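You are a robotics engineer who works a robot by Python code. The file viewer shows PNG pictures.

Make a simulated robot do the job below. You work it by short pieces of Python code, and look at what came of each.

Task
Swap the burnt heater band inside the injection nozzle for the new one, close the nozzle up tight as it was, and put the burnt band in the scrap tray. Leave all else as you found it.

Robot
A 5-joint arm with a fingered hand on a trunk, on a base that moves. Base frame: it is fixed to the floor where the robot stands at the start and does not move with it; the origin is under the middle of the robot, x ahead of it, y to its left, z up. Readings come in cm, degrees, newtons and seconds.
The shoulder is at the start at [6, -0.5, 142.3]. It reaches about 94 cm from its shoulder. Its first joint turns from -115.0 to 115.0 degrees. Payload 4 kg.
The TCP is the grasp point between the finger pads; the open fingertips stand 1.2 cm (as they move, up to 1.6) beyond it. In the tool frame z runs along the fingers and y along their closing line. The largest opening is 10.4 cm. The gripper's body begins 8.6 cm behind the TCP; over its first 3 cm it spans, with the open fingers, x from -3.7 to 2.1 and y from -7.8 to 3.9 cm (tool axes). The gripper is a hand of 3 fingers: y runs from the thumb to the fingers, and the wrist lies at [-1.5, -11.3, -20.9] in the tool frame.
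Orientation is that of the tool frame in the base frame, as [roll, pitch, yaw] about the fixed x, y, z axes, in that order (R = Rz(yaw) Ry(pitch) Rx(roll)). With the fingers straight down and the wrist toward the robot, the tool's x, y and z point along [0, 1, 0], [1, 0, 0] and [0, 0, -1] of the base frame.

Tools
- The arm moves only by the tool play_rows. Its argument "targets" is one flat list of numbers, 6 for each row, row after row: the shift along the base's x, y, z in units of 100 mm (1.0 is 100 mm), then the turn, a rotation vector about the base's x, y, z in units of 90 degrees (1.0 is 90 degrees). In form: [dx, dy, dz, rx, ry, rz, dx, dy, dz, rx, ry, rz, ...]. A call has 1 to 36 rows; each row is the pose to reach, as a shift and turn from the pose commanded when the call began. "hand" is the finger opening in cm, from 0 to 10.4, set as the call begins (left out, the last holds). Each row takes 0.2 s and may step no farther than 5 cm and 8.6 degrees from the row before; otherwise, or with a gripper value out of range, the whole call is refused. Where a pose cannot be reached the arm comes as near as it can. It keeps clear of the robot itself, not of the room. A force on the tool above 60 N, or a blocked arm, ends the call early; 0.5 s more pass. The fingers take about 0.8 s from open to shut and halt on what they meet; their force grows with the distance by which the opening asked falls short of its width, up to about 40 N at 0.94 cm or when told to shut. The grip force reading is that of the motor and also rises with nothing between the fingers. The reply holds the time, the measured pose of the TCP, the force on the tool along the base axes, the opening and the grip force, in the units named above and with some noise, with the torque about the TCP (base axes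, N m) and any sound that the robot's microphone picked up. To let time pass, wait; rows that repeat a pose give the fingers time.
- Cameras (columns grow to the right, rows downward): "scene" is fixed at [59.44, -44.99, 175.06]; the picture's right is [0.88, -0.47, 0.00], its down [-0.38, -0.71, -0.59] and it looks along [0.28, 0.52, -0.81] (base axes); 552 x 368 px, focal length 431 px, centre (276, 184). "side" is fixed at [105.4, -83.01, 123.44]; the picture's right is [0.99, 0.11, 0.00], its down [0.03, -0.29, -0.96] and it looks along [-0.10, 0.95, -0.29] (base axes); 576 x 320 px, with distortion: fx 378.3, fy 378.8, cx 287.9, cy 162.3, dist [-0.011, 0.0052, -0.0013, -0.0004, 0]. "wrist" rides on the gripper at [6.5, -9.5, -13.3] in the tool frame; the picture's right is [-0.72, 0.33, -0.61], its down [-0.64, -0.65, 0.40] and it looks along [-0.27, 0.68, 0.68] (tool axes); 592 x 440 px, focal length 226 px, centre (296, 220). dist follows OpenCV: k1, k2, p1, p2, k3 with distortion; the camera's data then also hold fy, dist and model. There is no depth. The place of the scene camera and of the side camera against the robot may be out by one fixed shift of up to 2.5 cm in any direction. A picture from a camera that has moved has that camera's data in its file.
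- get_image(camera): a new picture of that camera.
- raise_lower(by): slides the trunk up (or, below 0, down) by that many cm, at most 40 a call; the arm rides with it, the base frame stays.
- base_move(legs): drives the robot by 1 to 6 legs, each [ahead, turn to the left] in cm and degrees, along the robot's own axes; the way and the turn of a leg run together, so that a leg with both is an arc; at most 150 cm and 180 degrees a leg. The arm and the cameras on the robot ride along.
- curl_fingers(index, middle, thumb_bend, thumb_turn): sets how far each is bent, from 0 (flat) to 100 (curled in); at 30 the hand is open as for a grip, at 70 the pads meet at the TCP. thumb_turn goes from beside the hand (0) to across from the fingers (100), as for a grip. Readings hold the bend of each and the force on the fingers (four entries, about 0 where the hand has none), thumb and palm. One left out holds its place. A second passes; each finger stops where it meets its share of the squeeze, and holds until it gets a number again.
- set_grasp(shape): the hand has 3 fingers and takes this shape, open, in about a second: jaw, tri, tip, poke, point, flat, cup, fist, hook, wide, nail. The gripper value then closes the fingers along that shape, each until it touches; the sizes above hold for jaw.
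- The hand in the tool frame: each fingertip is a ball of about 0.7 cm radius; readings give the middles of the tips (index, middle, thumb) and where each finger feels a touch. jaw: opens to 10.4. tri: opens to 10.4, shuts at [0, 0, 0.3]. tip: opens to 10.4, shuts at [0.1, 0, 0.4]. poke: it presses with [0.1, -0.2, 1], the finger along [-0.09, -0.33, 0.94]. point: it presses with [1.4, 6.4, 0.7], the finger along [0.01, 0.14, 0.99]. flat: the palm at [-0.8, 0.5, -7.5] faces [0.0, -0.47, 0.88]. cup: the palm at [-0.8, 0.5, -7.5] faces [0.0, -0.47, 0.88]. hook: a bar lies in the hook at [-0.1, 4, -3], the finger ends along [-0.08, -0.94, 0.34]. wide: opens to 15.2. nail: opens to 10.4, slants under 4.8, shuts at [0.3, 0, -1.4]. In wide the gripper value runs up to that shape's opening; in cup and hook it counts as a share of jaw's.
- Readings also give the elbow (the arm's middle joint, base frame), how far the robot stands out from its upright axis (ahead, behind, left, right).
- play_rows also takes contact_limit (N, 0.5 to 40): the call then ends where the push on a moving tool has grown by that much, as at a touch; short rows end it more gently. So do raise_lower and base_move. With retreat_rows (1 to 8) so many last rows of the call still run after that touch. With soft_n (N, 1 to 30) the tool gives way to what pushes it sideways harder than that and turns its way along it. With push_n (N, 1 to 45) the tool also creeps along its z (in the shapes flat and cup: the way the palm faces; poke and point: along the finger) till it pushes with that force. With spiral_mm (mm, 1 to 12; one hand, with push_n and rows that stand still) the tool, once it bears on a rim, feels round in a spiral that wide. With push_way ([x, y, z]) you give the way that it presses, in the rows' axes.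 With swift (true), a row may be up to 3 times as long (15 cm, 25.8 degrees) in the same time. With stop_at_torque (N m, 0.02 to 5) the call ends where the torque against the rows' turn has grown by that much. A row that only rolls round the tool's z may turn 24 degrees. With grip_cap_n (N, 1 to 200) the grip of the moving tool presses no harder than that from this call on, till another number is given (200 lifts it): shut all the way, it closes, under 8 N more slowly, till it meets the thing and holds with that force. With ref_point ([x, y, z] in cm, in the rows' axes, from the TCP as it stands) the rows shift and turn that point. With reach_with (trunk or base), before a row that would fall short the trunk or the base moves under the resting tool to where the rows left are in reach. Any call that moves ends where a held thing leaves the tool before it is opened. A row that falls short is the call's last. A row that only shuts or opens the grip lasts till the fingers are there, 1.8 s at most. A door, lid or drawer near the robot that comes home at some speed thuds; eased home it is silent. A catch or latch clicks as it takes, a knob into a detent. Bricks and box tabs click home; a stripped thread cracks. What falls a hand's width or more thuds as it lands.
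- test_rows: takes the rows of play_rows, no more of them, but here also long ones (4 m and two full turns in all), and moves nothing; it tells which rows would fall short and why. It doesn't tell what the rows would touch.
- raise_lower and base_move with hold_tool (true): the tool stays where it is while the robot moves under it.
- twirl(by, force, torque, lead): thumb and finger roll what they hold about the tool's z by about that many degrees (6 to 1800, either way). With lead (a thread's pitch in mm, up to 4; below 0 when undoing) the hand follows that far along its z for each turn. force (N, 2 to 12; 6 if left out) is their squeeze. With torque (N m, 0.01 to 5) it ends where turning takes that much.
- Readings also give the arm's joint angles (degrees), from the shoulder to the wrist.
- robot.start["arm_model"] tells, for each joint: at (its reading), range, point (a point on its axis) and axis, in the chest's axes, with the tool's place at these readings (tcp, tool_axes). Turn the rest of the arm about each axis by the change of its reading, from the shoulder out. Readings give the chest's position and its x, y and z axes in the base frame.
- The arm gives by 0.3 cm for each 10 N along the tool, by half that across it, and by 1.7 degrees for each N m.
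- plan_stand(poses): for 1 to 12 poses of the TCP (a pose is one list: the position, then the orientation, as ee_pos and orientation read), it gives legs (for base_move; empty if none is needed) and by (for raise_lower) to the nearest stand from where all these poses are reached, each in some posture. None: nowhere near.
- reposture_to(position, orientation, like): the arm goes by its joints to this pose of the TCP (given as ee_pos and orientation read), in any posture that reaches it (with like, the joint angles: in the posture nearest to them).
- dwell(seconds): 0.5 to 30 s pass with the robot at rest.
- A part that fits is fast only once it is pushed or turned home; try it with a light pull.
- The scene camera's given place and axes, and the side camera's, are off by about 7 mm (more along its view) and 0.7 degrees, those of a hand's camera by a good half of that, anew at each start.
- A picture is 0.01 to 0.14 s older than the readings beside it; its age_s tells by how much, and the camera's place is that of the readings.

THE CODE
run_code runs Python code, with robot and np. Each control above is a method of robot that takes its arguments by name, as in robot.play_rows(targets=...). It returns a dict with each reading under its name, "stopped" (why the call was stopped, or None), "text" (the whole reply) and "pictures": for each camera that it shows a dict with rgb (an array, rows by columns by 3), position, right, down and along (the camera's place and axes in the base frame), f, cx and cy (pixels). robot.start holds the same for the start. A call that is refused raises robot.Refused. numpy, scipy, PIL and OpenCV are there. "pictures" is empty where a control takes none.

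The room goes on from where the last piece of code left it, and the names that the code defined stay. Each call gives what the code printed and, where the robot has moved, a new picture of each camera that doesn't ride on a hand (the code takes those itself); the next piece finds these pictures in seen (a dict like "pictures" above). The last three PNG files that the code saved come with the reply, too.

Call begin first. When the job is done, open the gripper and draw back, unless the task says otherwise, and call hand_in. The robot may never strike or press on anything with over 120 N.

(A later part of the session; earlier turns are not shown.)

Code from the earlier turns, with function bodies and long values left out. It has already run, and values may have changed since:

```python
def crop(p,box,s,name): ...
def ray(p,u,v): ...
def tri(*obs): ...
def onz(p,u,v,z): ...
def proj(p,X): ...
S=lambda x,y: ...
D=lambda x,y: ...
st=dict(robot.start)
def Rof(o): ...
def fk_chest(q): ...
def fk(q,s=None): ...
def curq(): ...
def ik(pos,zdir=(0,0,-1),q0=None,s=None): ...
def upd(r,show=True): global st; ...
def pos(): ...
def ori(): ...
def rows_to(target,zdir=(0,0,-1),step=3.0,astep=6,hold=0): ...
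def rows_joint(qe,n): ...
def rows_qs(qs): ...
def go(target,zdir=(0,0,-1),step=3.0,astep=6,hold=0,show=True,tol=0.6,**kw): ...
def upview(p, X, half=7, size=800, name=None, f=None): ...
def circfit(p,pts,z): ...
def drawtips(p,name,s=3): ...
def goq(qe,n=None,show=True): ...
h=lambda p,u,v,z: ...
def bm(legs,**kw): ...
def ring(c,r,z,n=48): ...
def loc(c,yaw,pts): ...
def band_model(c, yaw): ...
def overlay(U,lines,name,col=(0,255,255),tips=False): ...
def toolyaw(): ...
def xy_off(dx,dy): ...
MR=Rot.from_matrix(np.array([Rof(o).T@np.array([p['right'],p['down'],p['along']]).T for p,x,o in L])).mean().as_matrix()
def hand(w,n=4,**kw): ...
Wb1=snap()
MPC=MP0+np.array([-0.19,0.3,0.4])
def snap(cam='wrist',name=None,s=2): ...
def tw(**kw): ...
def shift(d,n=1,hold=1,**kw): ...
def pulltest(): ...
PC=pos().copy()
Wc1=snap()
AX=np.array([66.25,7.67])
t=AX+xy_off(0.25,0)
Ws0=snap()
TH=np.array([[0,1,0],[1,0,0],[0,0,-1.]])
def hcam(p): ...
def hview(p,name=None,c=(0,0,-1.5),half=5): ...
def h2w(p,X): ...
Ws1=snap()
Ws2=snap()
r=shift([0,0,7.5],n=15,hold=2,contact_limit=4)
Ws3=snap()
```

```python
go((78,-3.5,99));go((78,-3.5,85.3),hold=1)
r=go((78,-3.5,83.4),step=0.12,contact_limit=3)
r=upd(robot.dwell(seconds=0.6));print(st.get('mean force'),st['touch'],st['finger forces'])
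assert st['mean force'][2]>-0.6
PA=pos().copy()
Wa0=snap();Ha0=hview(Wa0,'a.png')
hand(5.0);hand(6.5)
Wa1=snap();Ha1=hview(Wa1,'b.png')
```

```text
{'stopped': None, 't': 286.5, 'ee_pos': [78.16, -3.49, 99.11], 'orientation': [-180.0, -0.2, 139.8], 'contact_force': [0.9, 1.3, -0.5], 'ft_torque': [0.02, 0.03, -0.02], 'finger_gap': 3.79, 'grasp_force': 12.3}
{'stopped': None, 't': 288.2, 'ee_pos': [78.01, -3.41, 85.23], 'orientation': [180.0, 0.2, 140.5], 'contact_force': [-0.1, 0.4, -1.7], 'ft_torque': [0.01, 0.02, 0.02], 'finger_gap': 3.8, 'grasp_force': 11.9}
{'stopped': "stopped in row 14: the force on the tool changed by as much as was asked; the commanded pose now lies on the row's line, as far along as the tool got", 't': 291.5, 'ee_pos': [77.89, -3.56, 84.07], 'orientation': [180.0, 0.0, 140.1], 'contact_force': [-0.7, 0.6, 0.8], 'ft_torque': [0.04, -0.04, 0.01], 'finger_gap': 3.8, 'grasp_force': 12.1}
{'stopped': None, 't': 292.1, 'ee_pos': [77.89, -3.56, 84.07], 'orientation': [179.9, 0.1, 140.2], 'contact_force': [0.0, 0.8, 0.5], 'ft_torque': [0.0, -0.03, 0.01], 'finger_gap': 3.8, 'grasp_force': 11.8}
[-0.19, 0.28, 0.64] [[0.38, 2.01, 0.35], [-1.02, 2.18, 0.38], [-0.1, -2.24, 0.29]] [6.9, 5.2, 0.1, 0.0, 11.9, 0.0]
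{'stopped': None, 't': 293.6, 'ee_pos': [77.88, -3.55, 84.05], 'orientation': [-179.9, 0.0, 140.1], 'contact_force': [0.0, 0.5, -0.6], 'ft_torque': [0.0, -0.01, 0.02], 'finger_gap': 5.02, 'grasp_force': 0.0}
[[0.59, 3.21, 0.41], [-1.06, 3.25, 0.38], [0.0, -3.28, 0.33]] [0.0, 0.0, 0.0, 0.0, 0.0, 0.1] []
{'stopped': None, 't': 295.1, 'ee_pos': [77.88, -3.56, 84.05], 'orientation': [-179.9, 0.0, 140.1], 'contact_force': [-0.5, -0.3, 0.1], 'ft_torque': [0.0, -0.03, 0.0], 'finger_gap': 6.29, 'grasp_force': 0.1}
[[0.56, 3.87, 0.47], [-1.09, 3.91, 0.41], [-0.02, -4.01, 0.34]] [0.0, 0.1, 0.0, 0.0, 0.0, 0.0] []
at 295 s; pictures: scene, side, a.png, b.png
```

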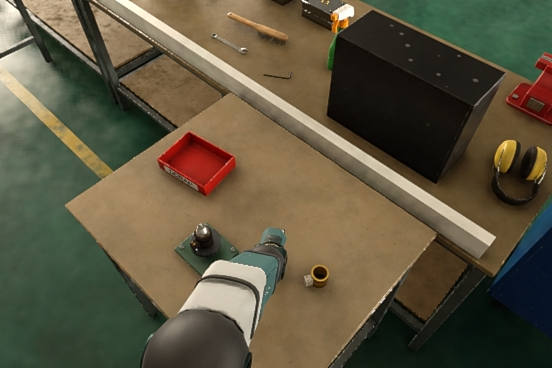

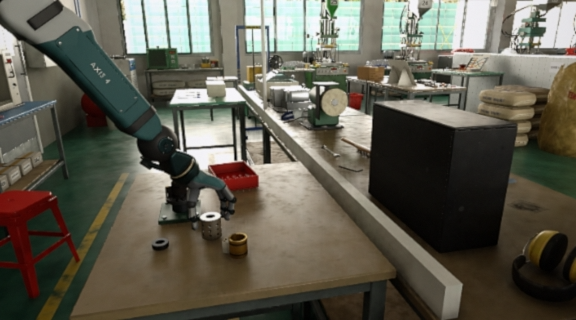

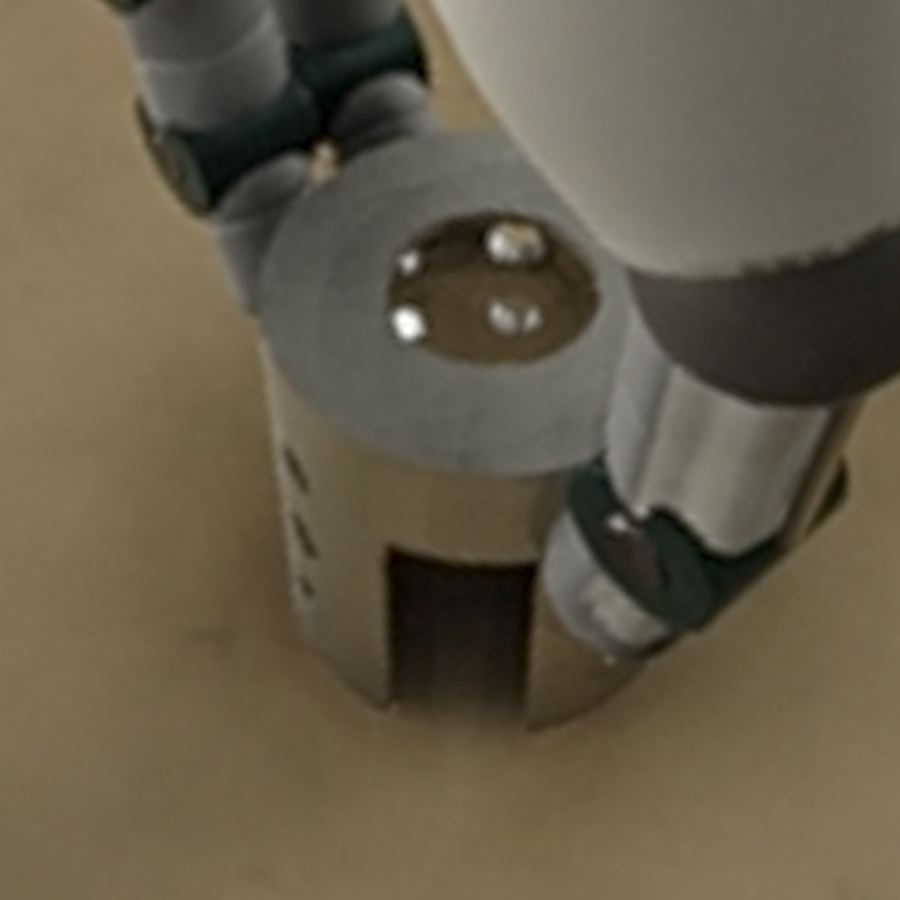

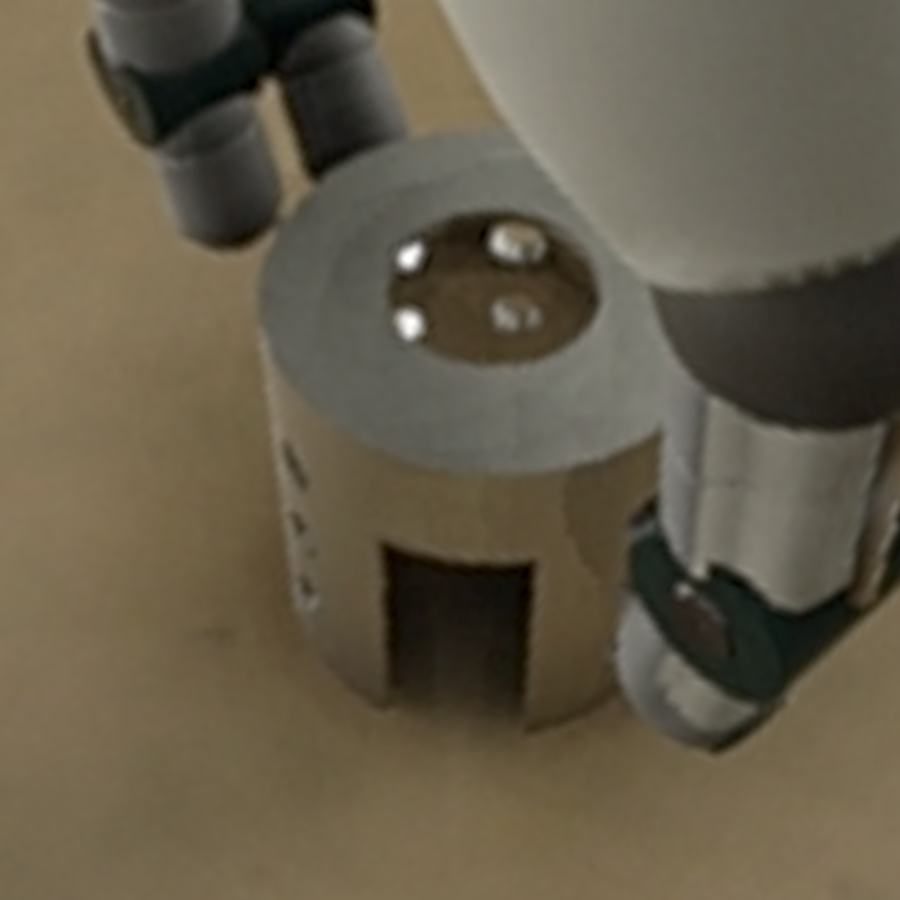

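```python
go(PA+[0,0,4]);go(PA+[0,0,14])
t=np.array([66.05,7.77])
go((*t,97));go((*t,92));hand(6.0);go((*t,88.7),step=0.7,hold=2,contact_limit=4)
Wo0=snap();Ho0=hview(Wo0,'a.png')
hand(4.6)
hand(0,n=8,grip_cap_n=6);print(st.get('mean force'))
hand(0,n=4,grip_cap_n=12);print(st.get('mean force'))
Wo1=snap();Ho1=hview(Wo1,'b.png');PO=pos().copy()
Hb1=hview(Wb1,'c.png')
```

```text
{'stopped': None, 't': 296.0, 'ee_pos': [77.96, -3.43, 87.99], 'orientation': [-179.9, 0.0, 140.1], 'contact_force': [0.6, -0.2, 0.0], 'ft_torque': [-0.01, 0.01, 0.0], 'finger_gap': 6.28, 'grasp_force': 0.1}
{'stopped': None, 't': 297.3, 'ee_pos': [77.92, -3.52, 98.21], 'orientation': [-179.9, -0.1, 140.3], 'contact_force': [0.8, 0.1, 0.0], 'ft_torque': [0.0, 0.01, 0.03], 'finger_gap': 6.28, 'grasp_force': 0.1}
{'stopped': None, 't': 299.1, 'ee_pos': [65.95, 7.65, 96.87], 'orientation': [179.6, 0.2, 153.7], 'contact_force': [0.3, 0.1, -0.6], 'ft_torque': [0.03, 0.01, 0.0], 'finger_gap': 6.28, 'grasp_force': 0.0}
{'stopped': None, 't': 300.0, 'ee_pos': [65.98, 7.77, 92.04], 'orientation': [-179.8, 0.1, 153.7], 'contact_force': [0.7, 1.0, 0.7], 'ft_torque': [0.0, -0.01, -0.03], 'finger_gap': 6.28, 'grasp_force': 0.1}
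{'stopped': None, 't': 301.0, 'ee_pos': [65.98, 7.78, 92.08], 'orientation': [-179.9, 0.1, 153.7], 'contact_force': [-0.7, -0.3, -0.2], 'ft_torque': [-0.04, 0.02, -0.01], 'finger_gap': 5.94, 'grasp_force': 0.1}
[[0.61, 3.65, 0.37], [-1.08, 3.74, 0.4], [0.04, -3.82, 0.26]] [0.0, 0.0, 0.1, 0.0, 0.0, 0.0] []
{'stopped': None, 't': 302.9, 'ee_pos': [66.17, 7.72, 88.73], 'orientation': [-179.9, 0.1, 153.7], 'contact_force': [0.7, 0.0, 0.2], 'ft_torque': [0.02, -0.03, 0.01], 'finger_gap': 5.94, 'grasp_force': 0.1}
{'stopped': None, 't': 304.5, 'ee_pos': [66.16, 7.72, 88.73], 'orientation': [-179.9, 0.1, 153.7], 'contact_force': [0.2, -0.1, -0.8], 'ft_torque': [-0.01, -0.03, 0.01], 'finger_gap': 4.56, 'grasp_force': 0.0}
[[0.56, 3.02, 0.35], [-1.07, 2.95, 0.39], [0.01, -3.16, 0.28]] [0.0, 0.0, 0.0, 0.0, 0.0, 0.0] []
{'stopped': None, 't': 306.9, 'ee_pos': [66.15, 7.73, 88.71], 'orientation': [-179.9, 0.1, 153.7], 'contact_force': [0.5, 0.1, -0.3], 'ft_torque': [-0.03, -0.02, 0.0], 'finger_gap': 3.15, 'grasp_force': 6.2}
[[0.53, 2.3, 0.32], [-1.23, 2.32, 0.37], [0.04, -2.49, 0.25]] [3.8, 2.6, 0.0, 0.0, 5.6, 0.0] ['touch: [[0.27, 1.88, 0.34], [-0.82, 1.83, 0.44], [0.03, -1.88, 0.27]]']
[-0.06, 0.02, 0.15]
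{'stopped': None, 't': 307.8, 'ee_pos': [66.14, 7.73, 88.7], 'orientation': [-179.9, 0.1, 153.7], 'contact_force': [-0.5, -0.1, 0.6], 'ft_torque': [0.06, 0.01, 0.01], 'finger_gap': 3.12, 'grasp_force': 12.0}
[[0.53, 2.3, 0.32], [-1.18, 2.2, 0.4], [0.05, -2.4, 0.34]] [7.0, 4.9, 0.0, 0.0, 11.7, 0.0] ['touch: [[0.49, 1.84, 0.44], [-0.92, 1.78, 0.45], [-0.03, -1.89, 0.27]]']
[0.08, 0.14, 0.01]
at 308 s; pictures: scene, side, a.png, b.png, c.png
```

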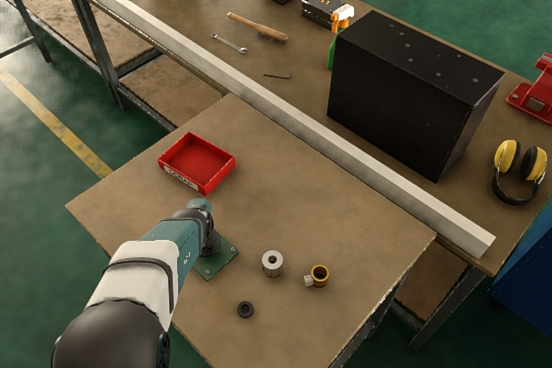

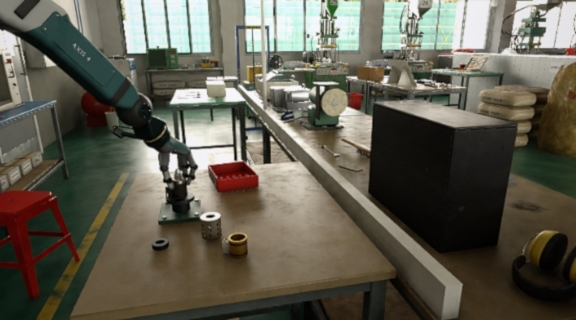

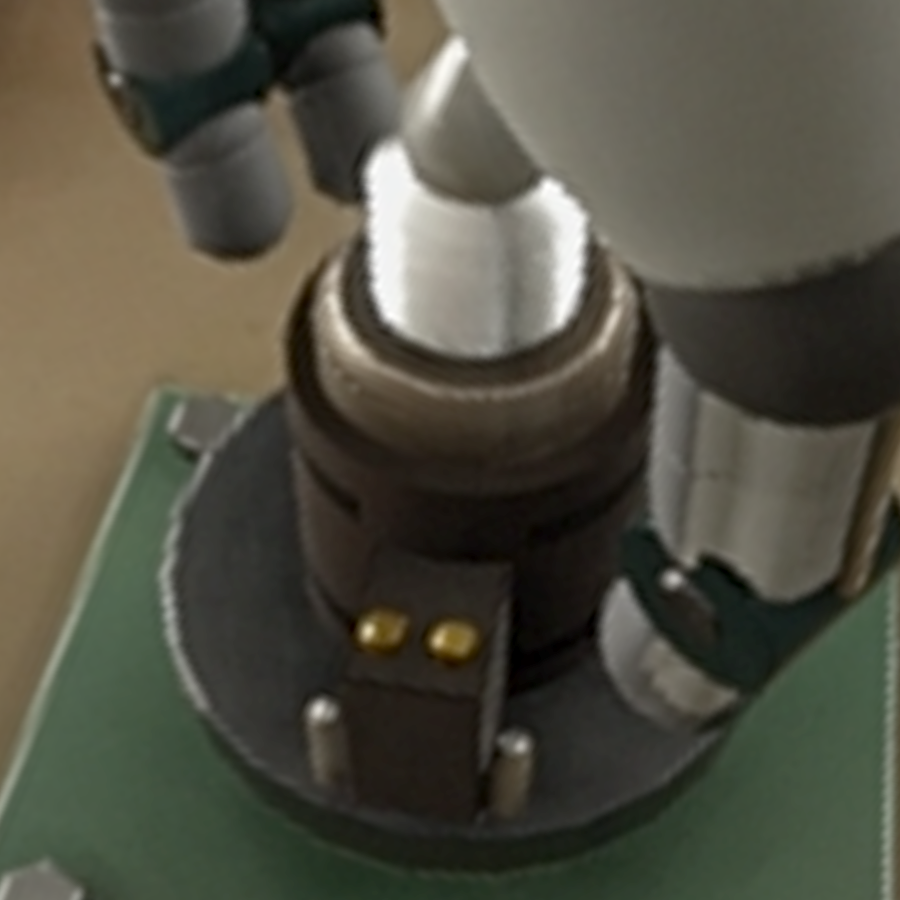

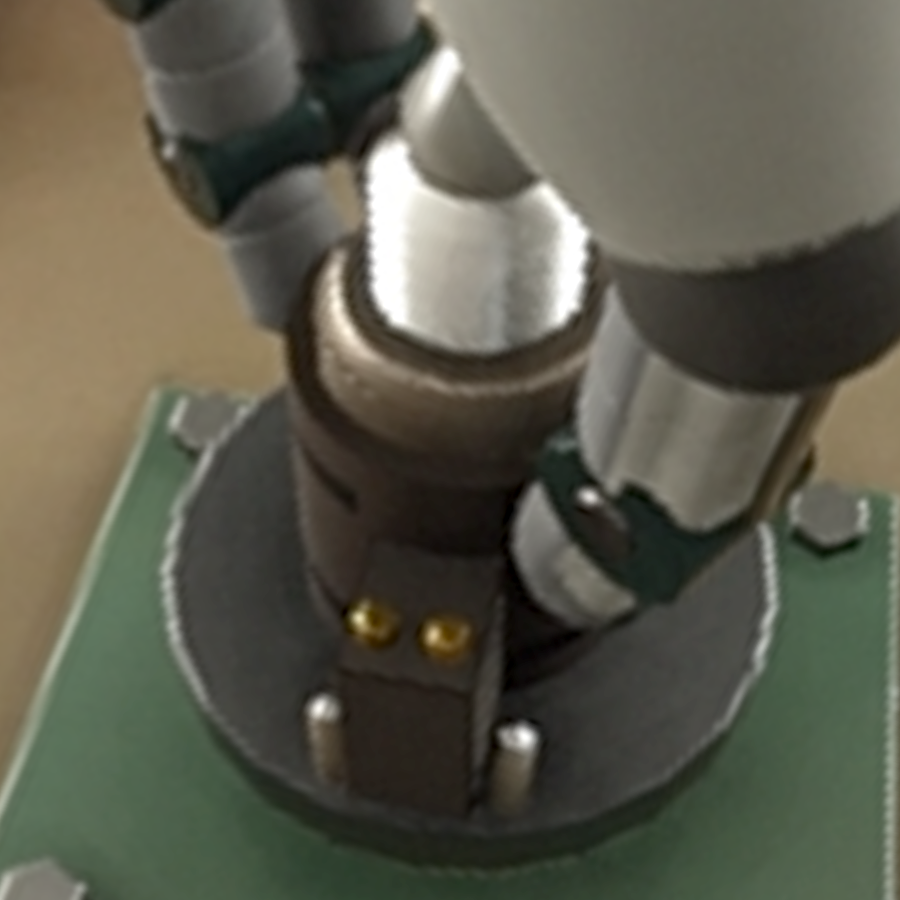

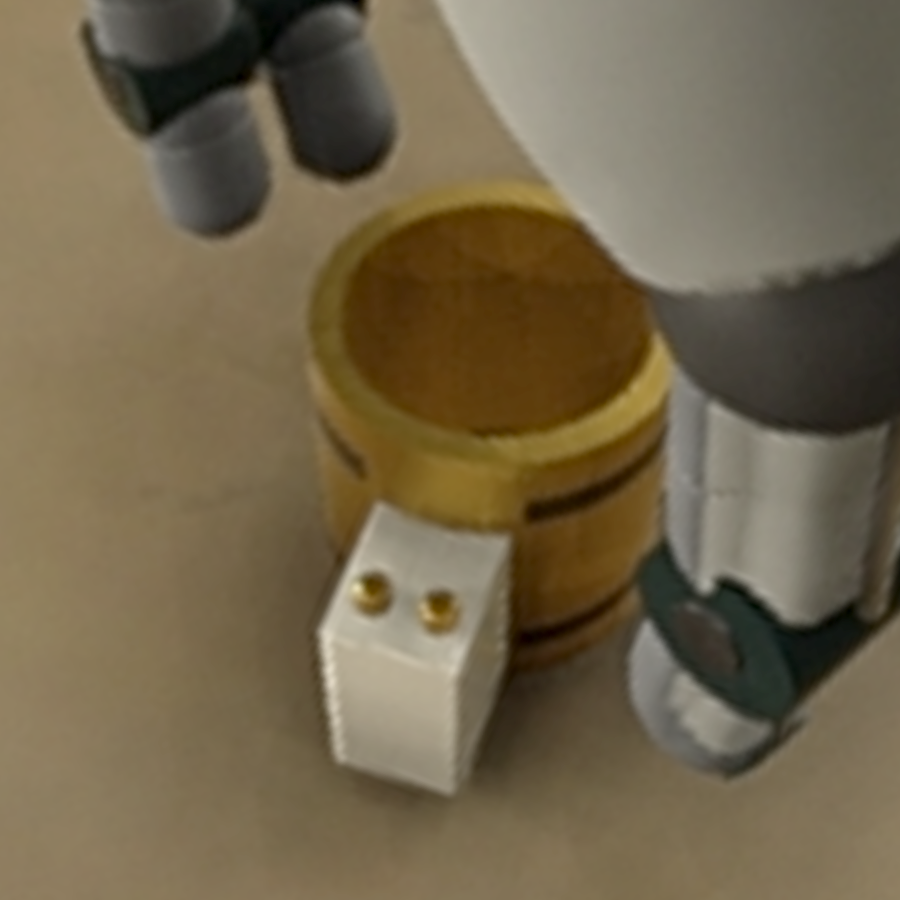

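```python
r=shift([0,0,2],n=8,hold=2,contact_limit=5);print(st.get('mean force'))
assert not r['stopped']
Wo2=snap();Ho2=hview(Wo2,'a.png')
r=shift([0,0,3.5],n=10,hold=2,contact_limit=5);print(st.get('mean force'))
assert not r['stopped']
Wo3=snap();Ho3=hview(Wo3,'b.png',c=(0,0,-4),half=6)
r=shift([0,0,4.5],n=9,hold=2,contact_limit=5);print(st.get('mean force'))
Wo4=snap();Uo4=upview(Wo4,(*AX,90),7,900,'c.png')
```

```text
{'stopped': None, 't': 310.0, 'ee_pos': [66.06, 7.72, 90.6], 'orientation': [-179.9, 0.1, 153.7], 'contact_force': [-0.6, -0.3, -0.3], 'ft_torque': [0.02, -0.02, -0.01], 'finger_gap': 3.1, 'grasp_force': 12.4}
[0.18, 0.06, -1.03]
{'stopped': None, 't': 312.7, 'ee_pos': [66.15, 7.79, 94.21], 'orientation': [-179.9, 0.1, 153.7], 'contact_force': [0.9, -0.1, -0.9], 'ft_torque': [0.01, 0.02, 0.0], 'finger_gap': 3.13, 'grasp_force': 11.7}
[-0.05, -0.23, -0.92]
{'stopped': None, 't': 315.1, 'ee_pos': [66.14, 7.62, 98.62], 'orientation': [-179.9, 0.1, 153.7], 'contact_force': [-0.3, -0.4, -0.5], 'ft_torque': [-0.01, 0.02, 0.0], 'finger_gap': 3.13, 'grasp_force': 12.0}
[-0.17, -0.43, -0.57]
at 315 s; pictures: scene, side, a.png, b.png, c.png
```

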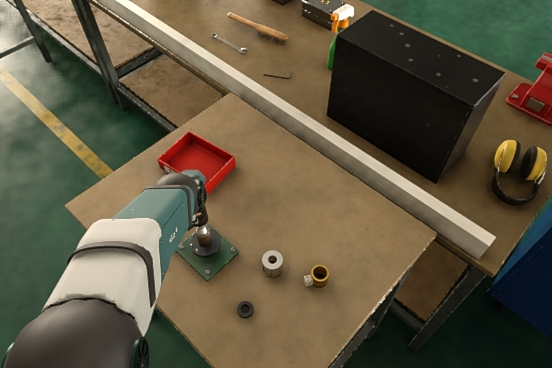

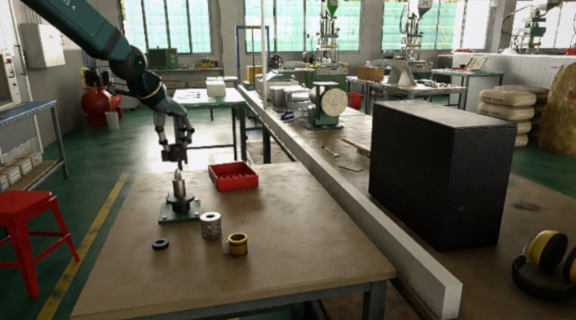

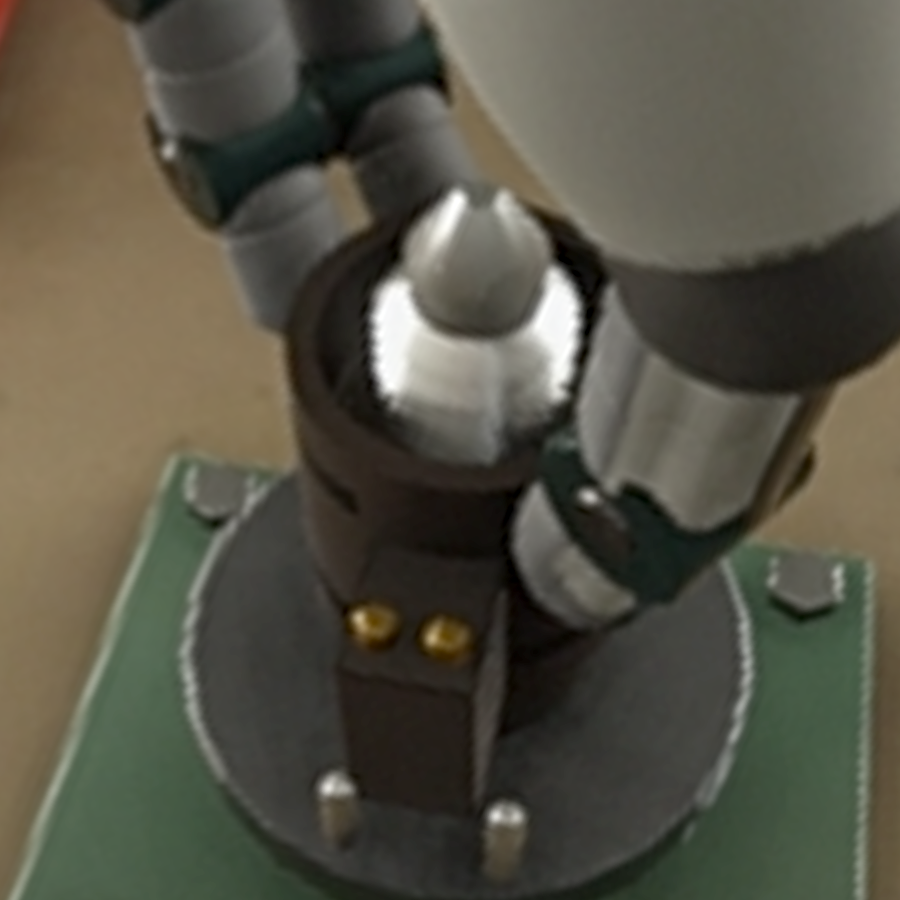

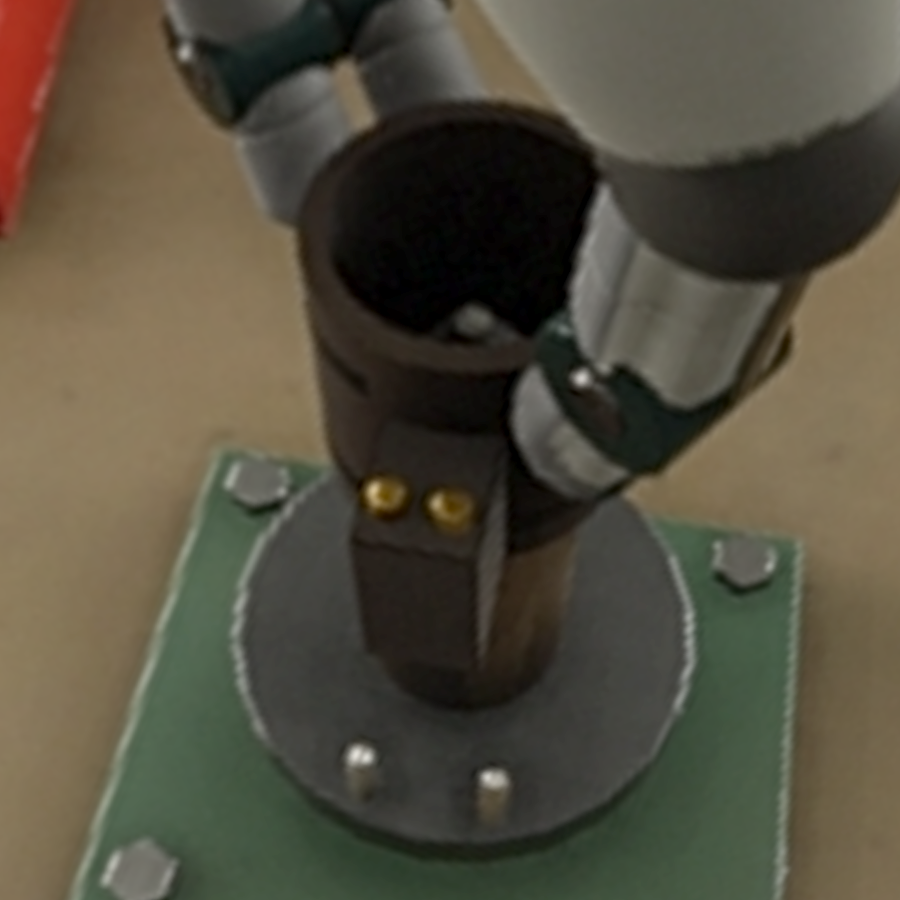

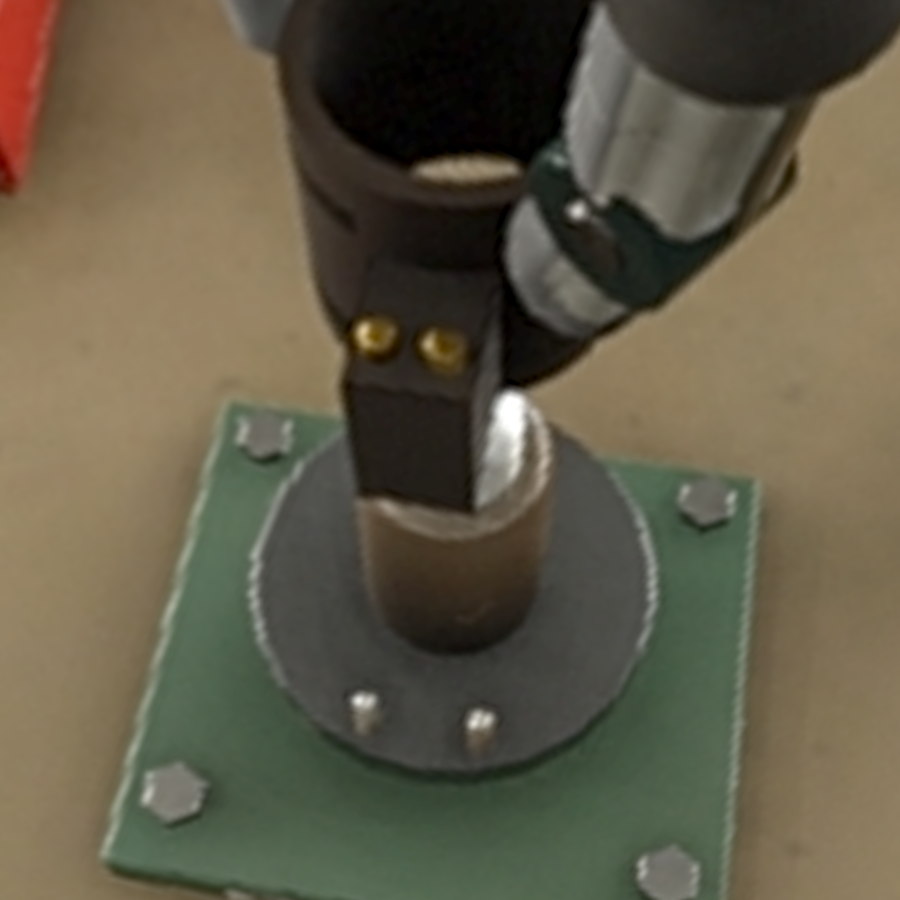

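```python
go((75,-19,98));go((75,-19,85),hold=1)
r=go((75,-19,83.0),step=0.12,contact_limit=3)
r=upd(robot.dwell(seconds=0.6));print(st.get('mean force'),st['touch'],st['finger forces'])
assert st['mean force'][2]>-0.5
PD=pos().copy()
hand(4.4);hand(6.5)
Wd1=snap();Hd1=hview(Wd1,'a.png')
go(PD+[0,0,4]);go(PD+[0,0,12])
# measure headings in the hand frame
def hfit(H,pts,z):
    return circfit(H,pts,z)
for nm,H,g in [('burnt seated',Ho0,[(381,631),(453,640)]),('burnt gripped',Ho1,[(371,623),(447,637)]),('new',Hb1,[(370,592),(438,611)])]:
    G=np.array([onz(H,u,v,-0.6) for u,v in g]);print(nm,G)
print(circfit(Hb1,[(342,318),(497,206),(500,439),(380,402),(620,402)],0.4))
print(circfit(Ho0,[(286,340),(320,440),(470,487),(650,315)],0.4))
print('pins',onz(Ho0,323,712,-2.3),onz(Ho0,514,745,-2.3))
```

```text
{'stopped': None, 't': 317.7, 'ee_pos': [75.11, -18.81, 97.99], 'orientation': [180.0, -0.2, 131.8], 'contact_force': [-0.5, 0.4, -1.1], 'ft_torque': [0.01, -0.02, -0.02], 'finger_gap': 3.14, 'grasp_force': 12.0}
{'stopped': None, 't': 319.3, 'ee_pos': [74.85, -19.11, 85.08], 'orientation': [-180.0, 0.0, 132.4], 'contact_force': [-0.2, 0.1, -0.3], 'ft_torque': [0.03, 0.02, 0.04], 'finger_gap': 3.14, 'grasp_force': 12.6}
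{'stopped': "stopped in row 15: the force on the tool changed by as much as was asked; the commanded pose now lies on the row's line, as far along as the tool got", 't': 322.7, 'ee_pos': [75.02, -18.84, 83.63], 'orientation': [179.9, -0.2, 132.1], 'contact_force': [-0.1, -0.1, 1.1], 'ft_torque': [-0.06, 0.0, -0.03], 'finger_gap': 3.15, 'grasp_force': 12.1}
{'stopped': None, 't': 323.3, 'ee_pos': [75.02, -18.85, 83.64], 'orientation': [179.9, -0.2, 132.1], 'contact_force': [-0.4, 0.5, 0.8], 'ft_torque': [-0.01, -0.01, 0.0], 'finger_gap': 3.12, 'grasp_force': 12.0}
[0.16, -0.05, 0.6] [[0.24, 1.83, 0.45], [-0.92, 1.82, 0.42], [-0.11, -1.92, 0.31]] [9.1, 5.5, 0.1, 0.1, 12.4, 0.0]
{'stopped': None, 't': 324.8, 'ee_pos': [75.03, -18.85, 83.6], 'orientation': [179.9, -0.2, 132.1], 'contact_force': [0.6, -0.4, -0.5], 'ft_torque': [0.02, 0.0, -0.01], 'finger_gap': 4.44, 'grasp_force': 0.2}
[[0.6, 2.83, 0.37], [-1.11, 2.96, 0.41], [0.02, -2.92, 0.25]] [0.0, 0.1, 0.0, 0.0, 0.0, 0.0] []
{'stopped': None, 't': 326.2, 'ee_pos': [75.02, -18.85, 83.6], 'orientation': [179.9, -0.2, 132.1], 'contact_force': [0.0, -0.3, -0.4], 'ft_torque': [-0.06, 0.0, -0.02], 'finger_gap': 6.25, 'grasp_force': 0.0}
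[[0.64, 3.91, 0.42], [-1.16, 3.87, 0.47], [-0.04, -3.98, 0.32]] [0.0, 0.0, 0.1, 0.0, 0.0, 0.0] []
{'stopped': None, 't': 327.0, 'ee_pos': [75.03, -18.81, 87.74], 'orientation': [179.9, -0.2, 132.1], 'contact_force': [0.5, 0.0, -0.1], 'ft_torque': [-0.06, 0.0, 0.02], 'finger_gap': 6.25, 'grasp_force': 0.1}
{'stopped': None, 't': 328.2, 'ee_pos': [75.25, -18.85, 95.62], 'orientation': [-179.9, 0.5, 132.6], 'contact_force': [-0.3, -0.4, 0.0], 'ft_torque': [-0.02, 0.0, -0.02], 'finger_gap': 6.25, 'grasp_force': 0.1}
burnt seated [[-2.    2.18 -0.6 ]
 [-2.47  1.67 -0.6 ]]
burnt gripped [[-1.87  2.21 -0.6 ]
 [-2.41  1.7  -0.6 ]]
new [[-1.57  2.03 -0.6 ]
 [-2.12  1.6  -0.6 ]]
(array([-0.06, -0.57,  1.62]), np.float64(0.03))
(array([-0.14, -0.13,  1.89]), np.float64(0.06))
pins [-1.58  2.7  -2.3 ] [-3.02  1.28 -2.3 ]
at 328 s; pictures: scene, side, a.png
```

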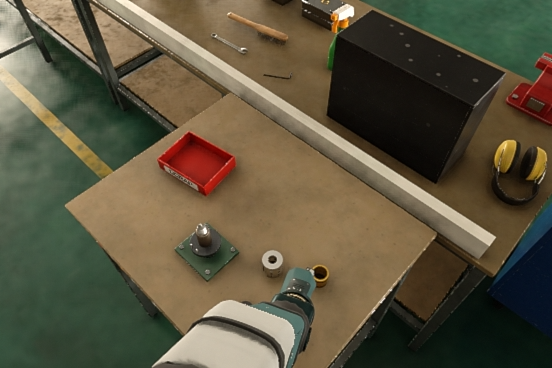

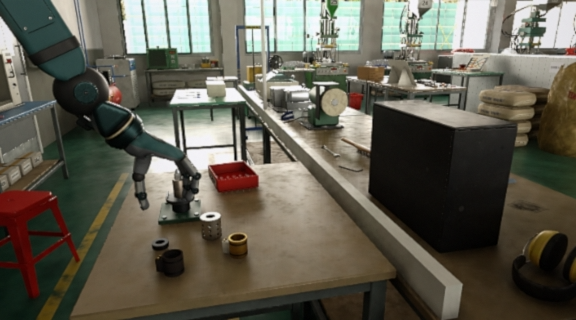

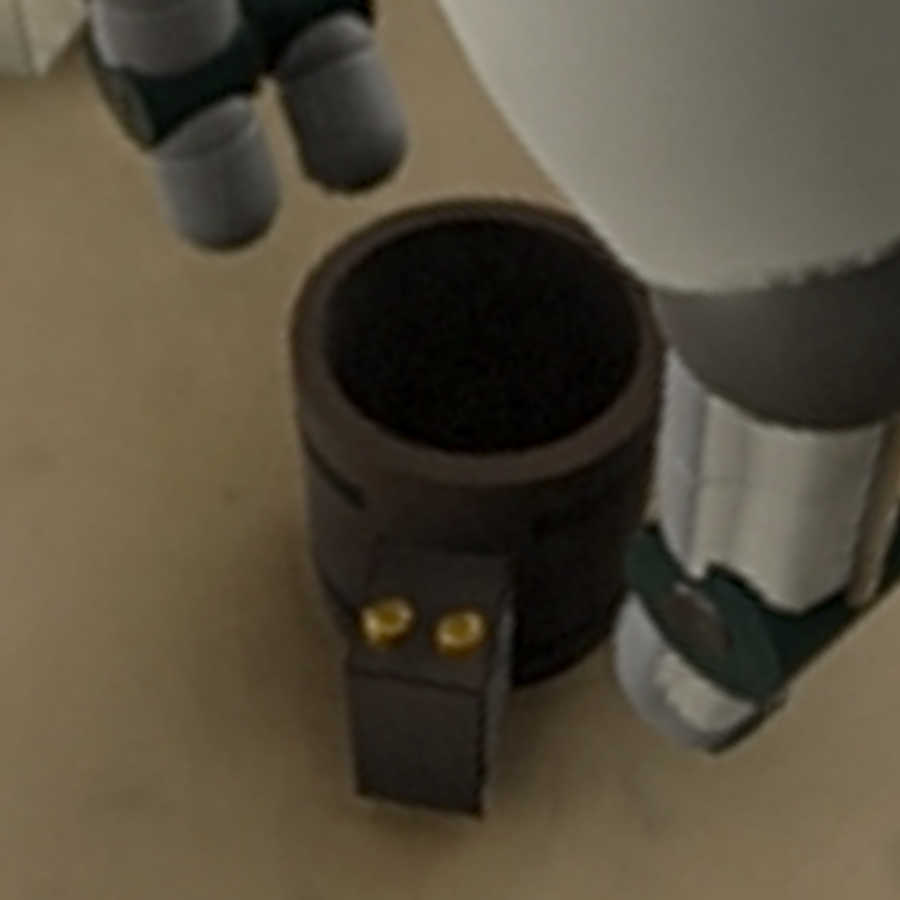

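```python
CB=h2w(Wb1,(-0.06,-0.57,0.4));print(CB, np.degrees(np.arctan2(Wb1['R'][1,1],Wb1['R'][0,1])))
S0=list(st['robot x, y, heading'])
go((75,-19,99))
bm([[10.5,0]])
q,R,e=ik(np.r_[CB[:2],84],q0=curq());print(np.degrees(np.arctan2(R[1,1],R[0,1])))
go((*CB[:2],96));t=CB[:2]+xy_off(0.25,0.05);go((*t,87),hold=2)
Wb2=snap();Ub2=upview(Wb2,(*CB[:2],83),6,900);overlay(Ub2,band_model((*CB[:2],80.1),40.9+126.8),'a.png',tips=True)
```

```text
[ 86.30751628 -11.35191261  84.02627578] 40.89433878160169
{'stopped': None, 't': 329.1, 'ee_pos': [74.82, -19.03, 99.14], 'orientation': [-179.7, -0.1, 132.1], 'contact_force': [0.1, 1.4, -0.3], 'ft_torque': [0.03, 0.0, -0.02], 'finger_gap': 6.25, 'grasp_force': 0.0}
{'stopped': None, 't': 330.5, 'ee_pos': [69.51, -9.75, 98.96], 'orientation': [-179.8, -0.1, 132.1], 'contact_force': [-0.7, -0.4, -0.8], 'ft_torque': [0.0, 0.02, 0.01], 'finger_gap': 6.25, 'grasp_force': 0.0}
[33.34, -52.58, 120.0] [33.27, -52.64, 124.45]
31.447991337282307
{'stopped': None, 't': 332.7, 'ee_pos': [86.31, -11.35, 96.13], 'orientation': [179.8, -0.3, 121.3], 'contact_force': [-0.1, 0.6, 0.4], 'ft_torque': [-0.01, -0.01, -0.04], 'finger_gap': 6.25, 'grasp_force': 0.1}
{'stopped': None, 't': 334.1, 'ee_pos': [86.22, -11.04, 86.85], 'orientation': [-179.9, 0.2, 122.2], 'contact_force': [0.9, 0.5, 0.3], 'ft_torque': [0.03, 0.0, 0.0], 'finger_gap': 6.25, 'grasp_force': 0.0}
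at 334 s; pictures: scene, side, a.png
```

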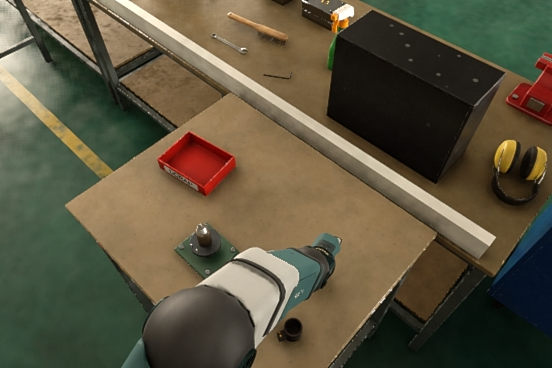

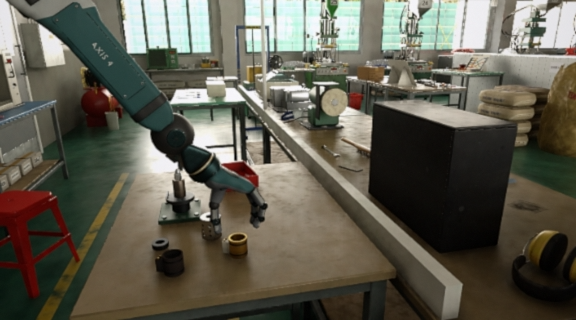

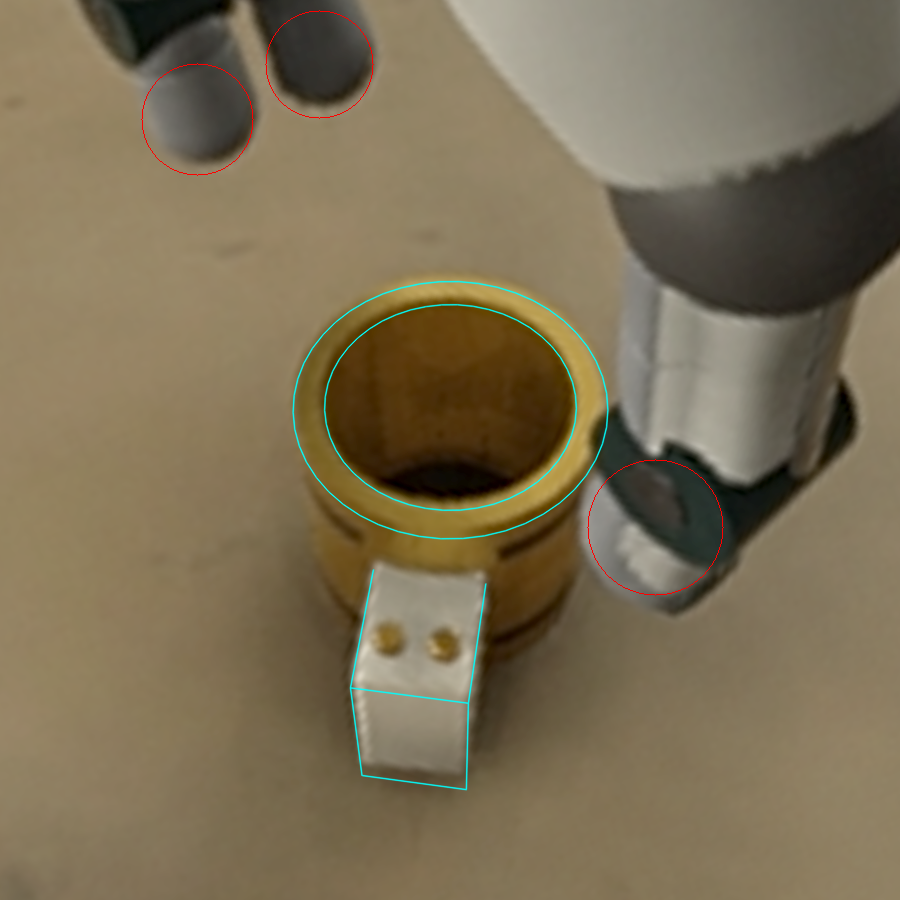

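```python
go((*(t+xy_off(0,0.08)),83.7),step=0.7,hold=2,contact_limit=4)
Wb3=snap();Hb3=hview(Wb3,'a.png')
```

```text
{'stopped': None, 't': 336.1, 'ee_pos': [86.37, -11.11, 83.84], 'orientation': [179.8, -0.1, 121.5], 'contact_force': [0.3, -0.5, 0.7], 'ft_torque': [0.01, 0.0, -0.02], 'finger_gap': 6.25, 'grasp_force': 0.0}
at 336 s; pictures: scene, side, a.png
```

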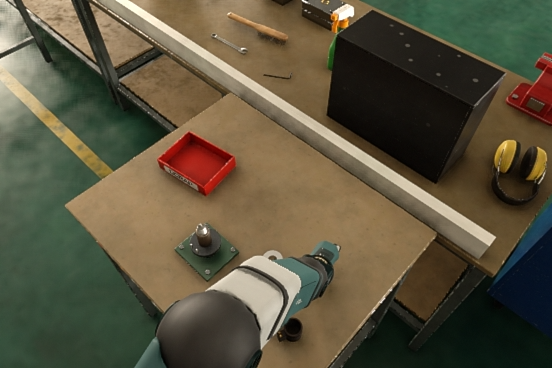

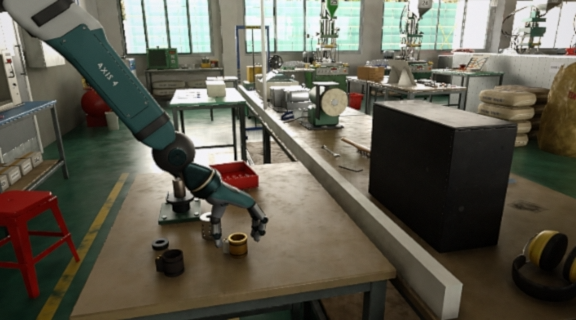

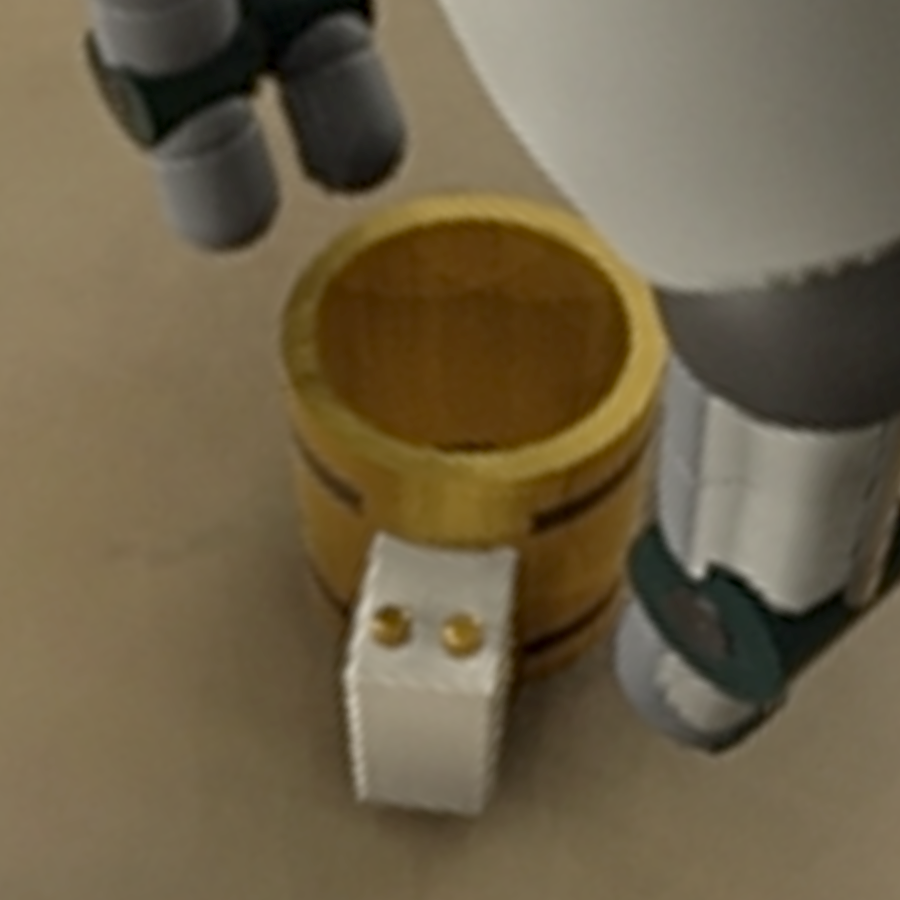

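```python
hand(4.6)
hand(0,n=8,grip_cap_n=6);print(st.get('mean force'))
hand(0,n=4,grip_cap_n=12);print(st.get('mean force'))
Wb4=snap();Hb4=hview(Wb4,'a.png')
shift([0,0,3],n=4,hold=3);print(st.get('mean force'))
go(pos()+[0,0,13])
bm([[-10.5,0]]);print(S0)
go((66.1,7.72,98.65),hold=2)
Wb5=snap();Hb5=hview(Wb5,'b.png',c=(0,0,-6),half=8);Ho4=hview(Wo4,'c.png',c=(0,0,-6),half=8)
```

```text
{'stopped': None, 't': 337.7, 'ee_pos': [86.36, -11.11, 83.85], 'orientation': [179.7, -0.1, 121.5], 'contact_force': [0.2, -0.7, 0.0], 'ft_torque': [-0.01, 0.02, 0.01], 'finger_gap': 4.54, 'grasp_force': 0.1}
[[0.65, 3.01, 0.42], [-1.09, 2.98, 0.42], [-0.01, -3.09, 0.26]] [0.0, 0.1, 0.0, 0.1, 0.1, 0.0] []
{'stopped': None, 't': 340.1, 'ee_pos': [86.37, -11.11, 83.86], 'orientation': [179.8, -0.1, 121.5], 'contact_force': [0.4, 0.3, -1.3], 'ft_torque': [-0.01, 0.03, -0.01], 'finger_gap': 3.18, 'grasp_force': 4.7}
[[0.76, 2.29, 0.44], [-1.16, 2.19, 0.36], [-0.03, -2.6, 0.28]] [2.7, 2.5, 0.0, 0.1, 4.9, 0.0] ['touch: [[0.41, 1.79, 0.46], [-0.9, 1.73, 0.42], [-0.01, -1.99, 0.31]]']
[0.01, -0.04, 0.15]
{'stopped': None, 't': 341.0, 'ee_pos': [86.38, -11.11, 83.87], 'orientation': [179.7, -0.1, 121.5], 'contact_force': [1.0, -0.2, 0.3], 'ft_torque': [-0.02, -0.02, 0.04], 'finger_gap': 2.96, 'grasp_force': 8.7}
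[[0.62, 2.16, 0.35], [-1.14, 2.22, 0.51], [-0.05, -2.49, 0.3]] [4.9, 4.7, 0.1, 0.0, 8.5, 0.1] ['touch: [[0.28, 1.73, 0.39], [-0.95, 1.65, 0.5], [0.03, -1.99, 0.32]]']
[0.12, -0.19, 0.51]
{'stopped': None, 't': 342.5, 'ee_pos': [86.3, -11.1, 86.65], 'orientation': [179.7, -0.1, 121.5], 'contact_force': [0.1, -0.7, -1.2], 'ft_torque': [0.01, -0.05, 0.0], 'finger_gap': 2.94, 'grasp_force': 12.2}
[0.15, 0.16, -0.54]
{'stopped': None, 't': 343.9, 'ee_pos': [86.18, -11.14, 99.82], 'orientation': [180.0, 0.0, 121.8], 'contact_force': [-0.9, 0.6, -0.5], 'ft_torque': [0.03, 0.01, -0.01], 'finger_gap': 2.94, 'grasp_force': 11.3}
{'stopped': None, 't': 345.6, 'ee_pos': [91.52, -20.19, 99.67], 'orientation': [-179.9, 0.0, 121.8], 'contact_force': [0.4, -0.2, -1.2], 'ft_torque': [-0.01, -0.04, 0.02], 'finger_gap': 2.94, 'grasp_force': 11.9}
[38.68, -61.9, 119.9] [38.61, -61.8, 124.57]
[38.72, -61.69, 119.9]
{'stopped': None, 't': 349.0, 'ee_pos': [66.05, 7.75, 98.76], 'orientation': [179.8, 0.0, 153.4], 'contact_force': [-0.5, 0.0, -1.9], 'ft_torque': [0.01, -0.01, -0.06], 'finger_gap': 2.97, 'grasp_force': 11.6}
at 349 s; pictures: scene, side, a.png, b.png, c.png
```

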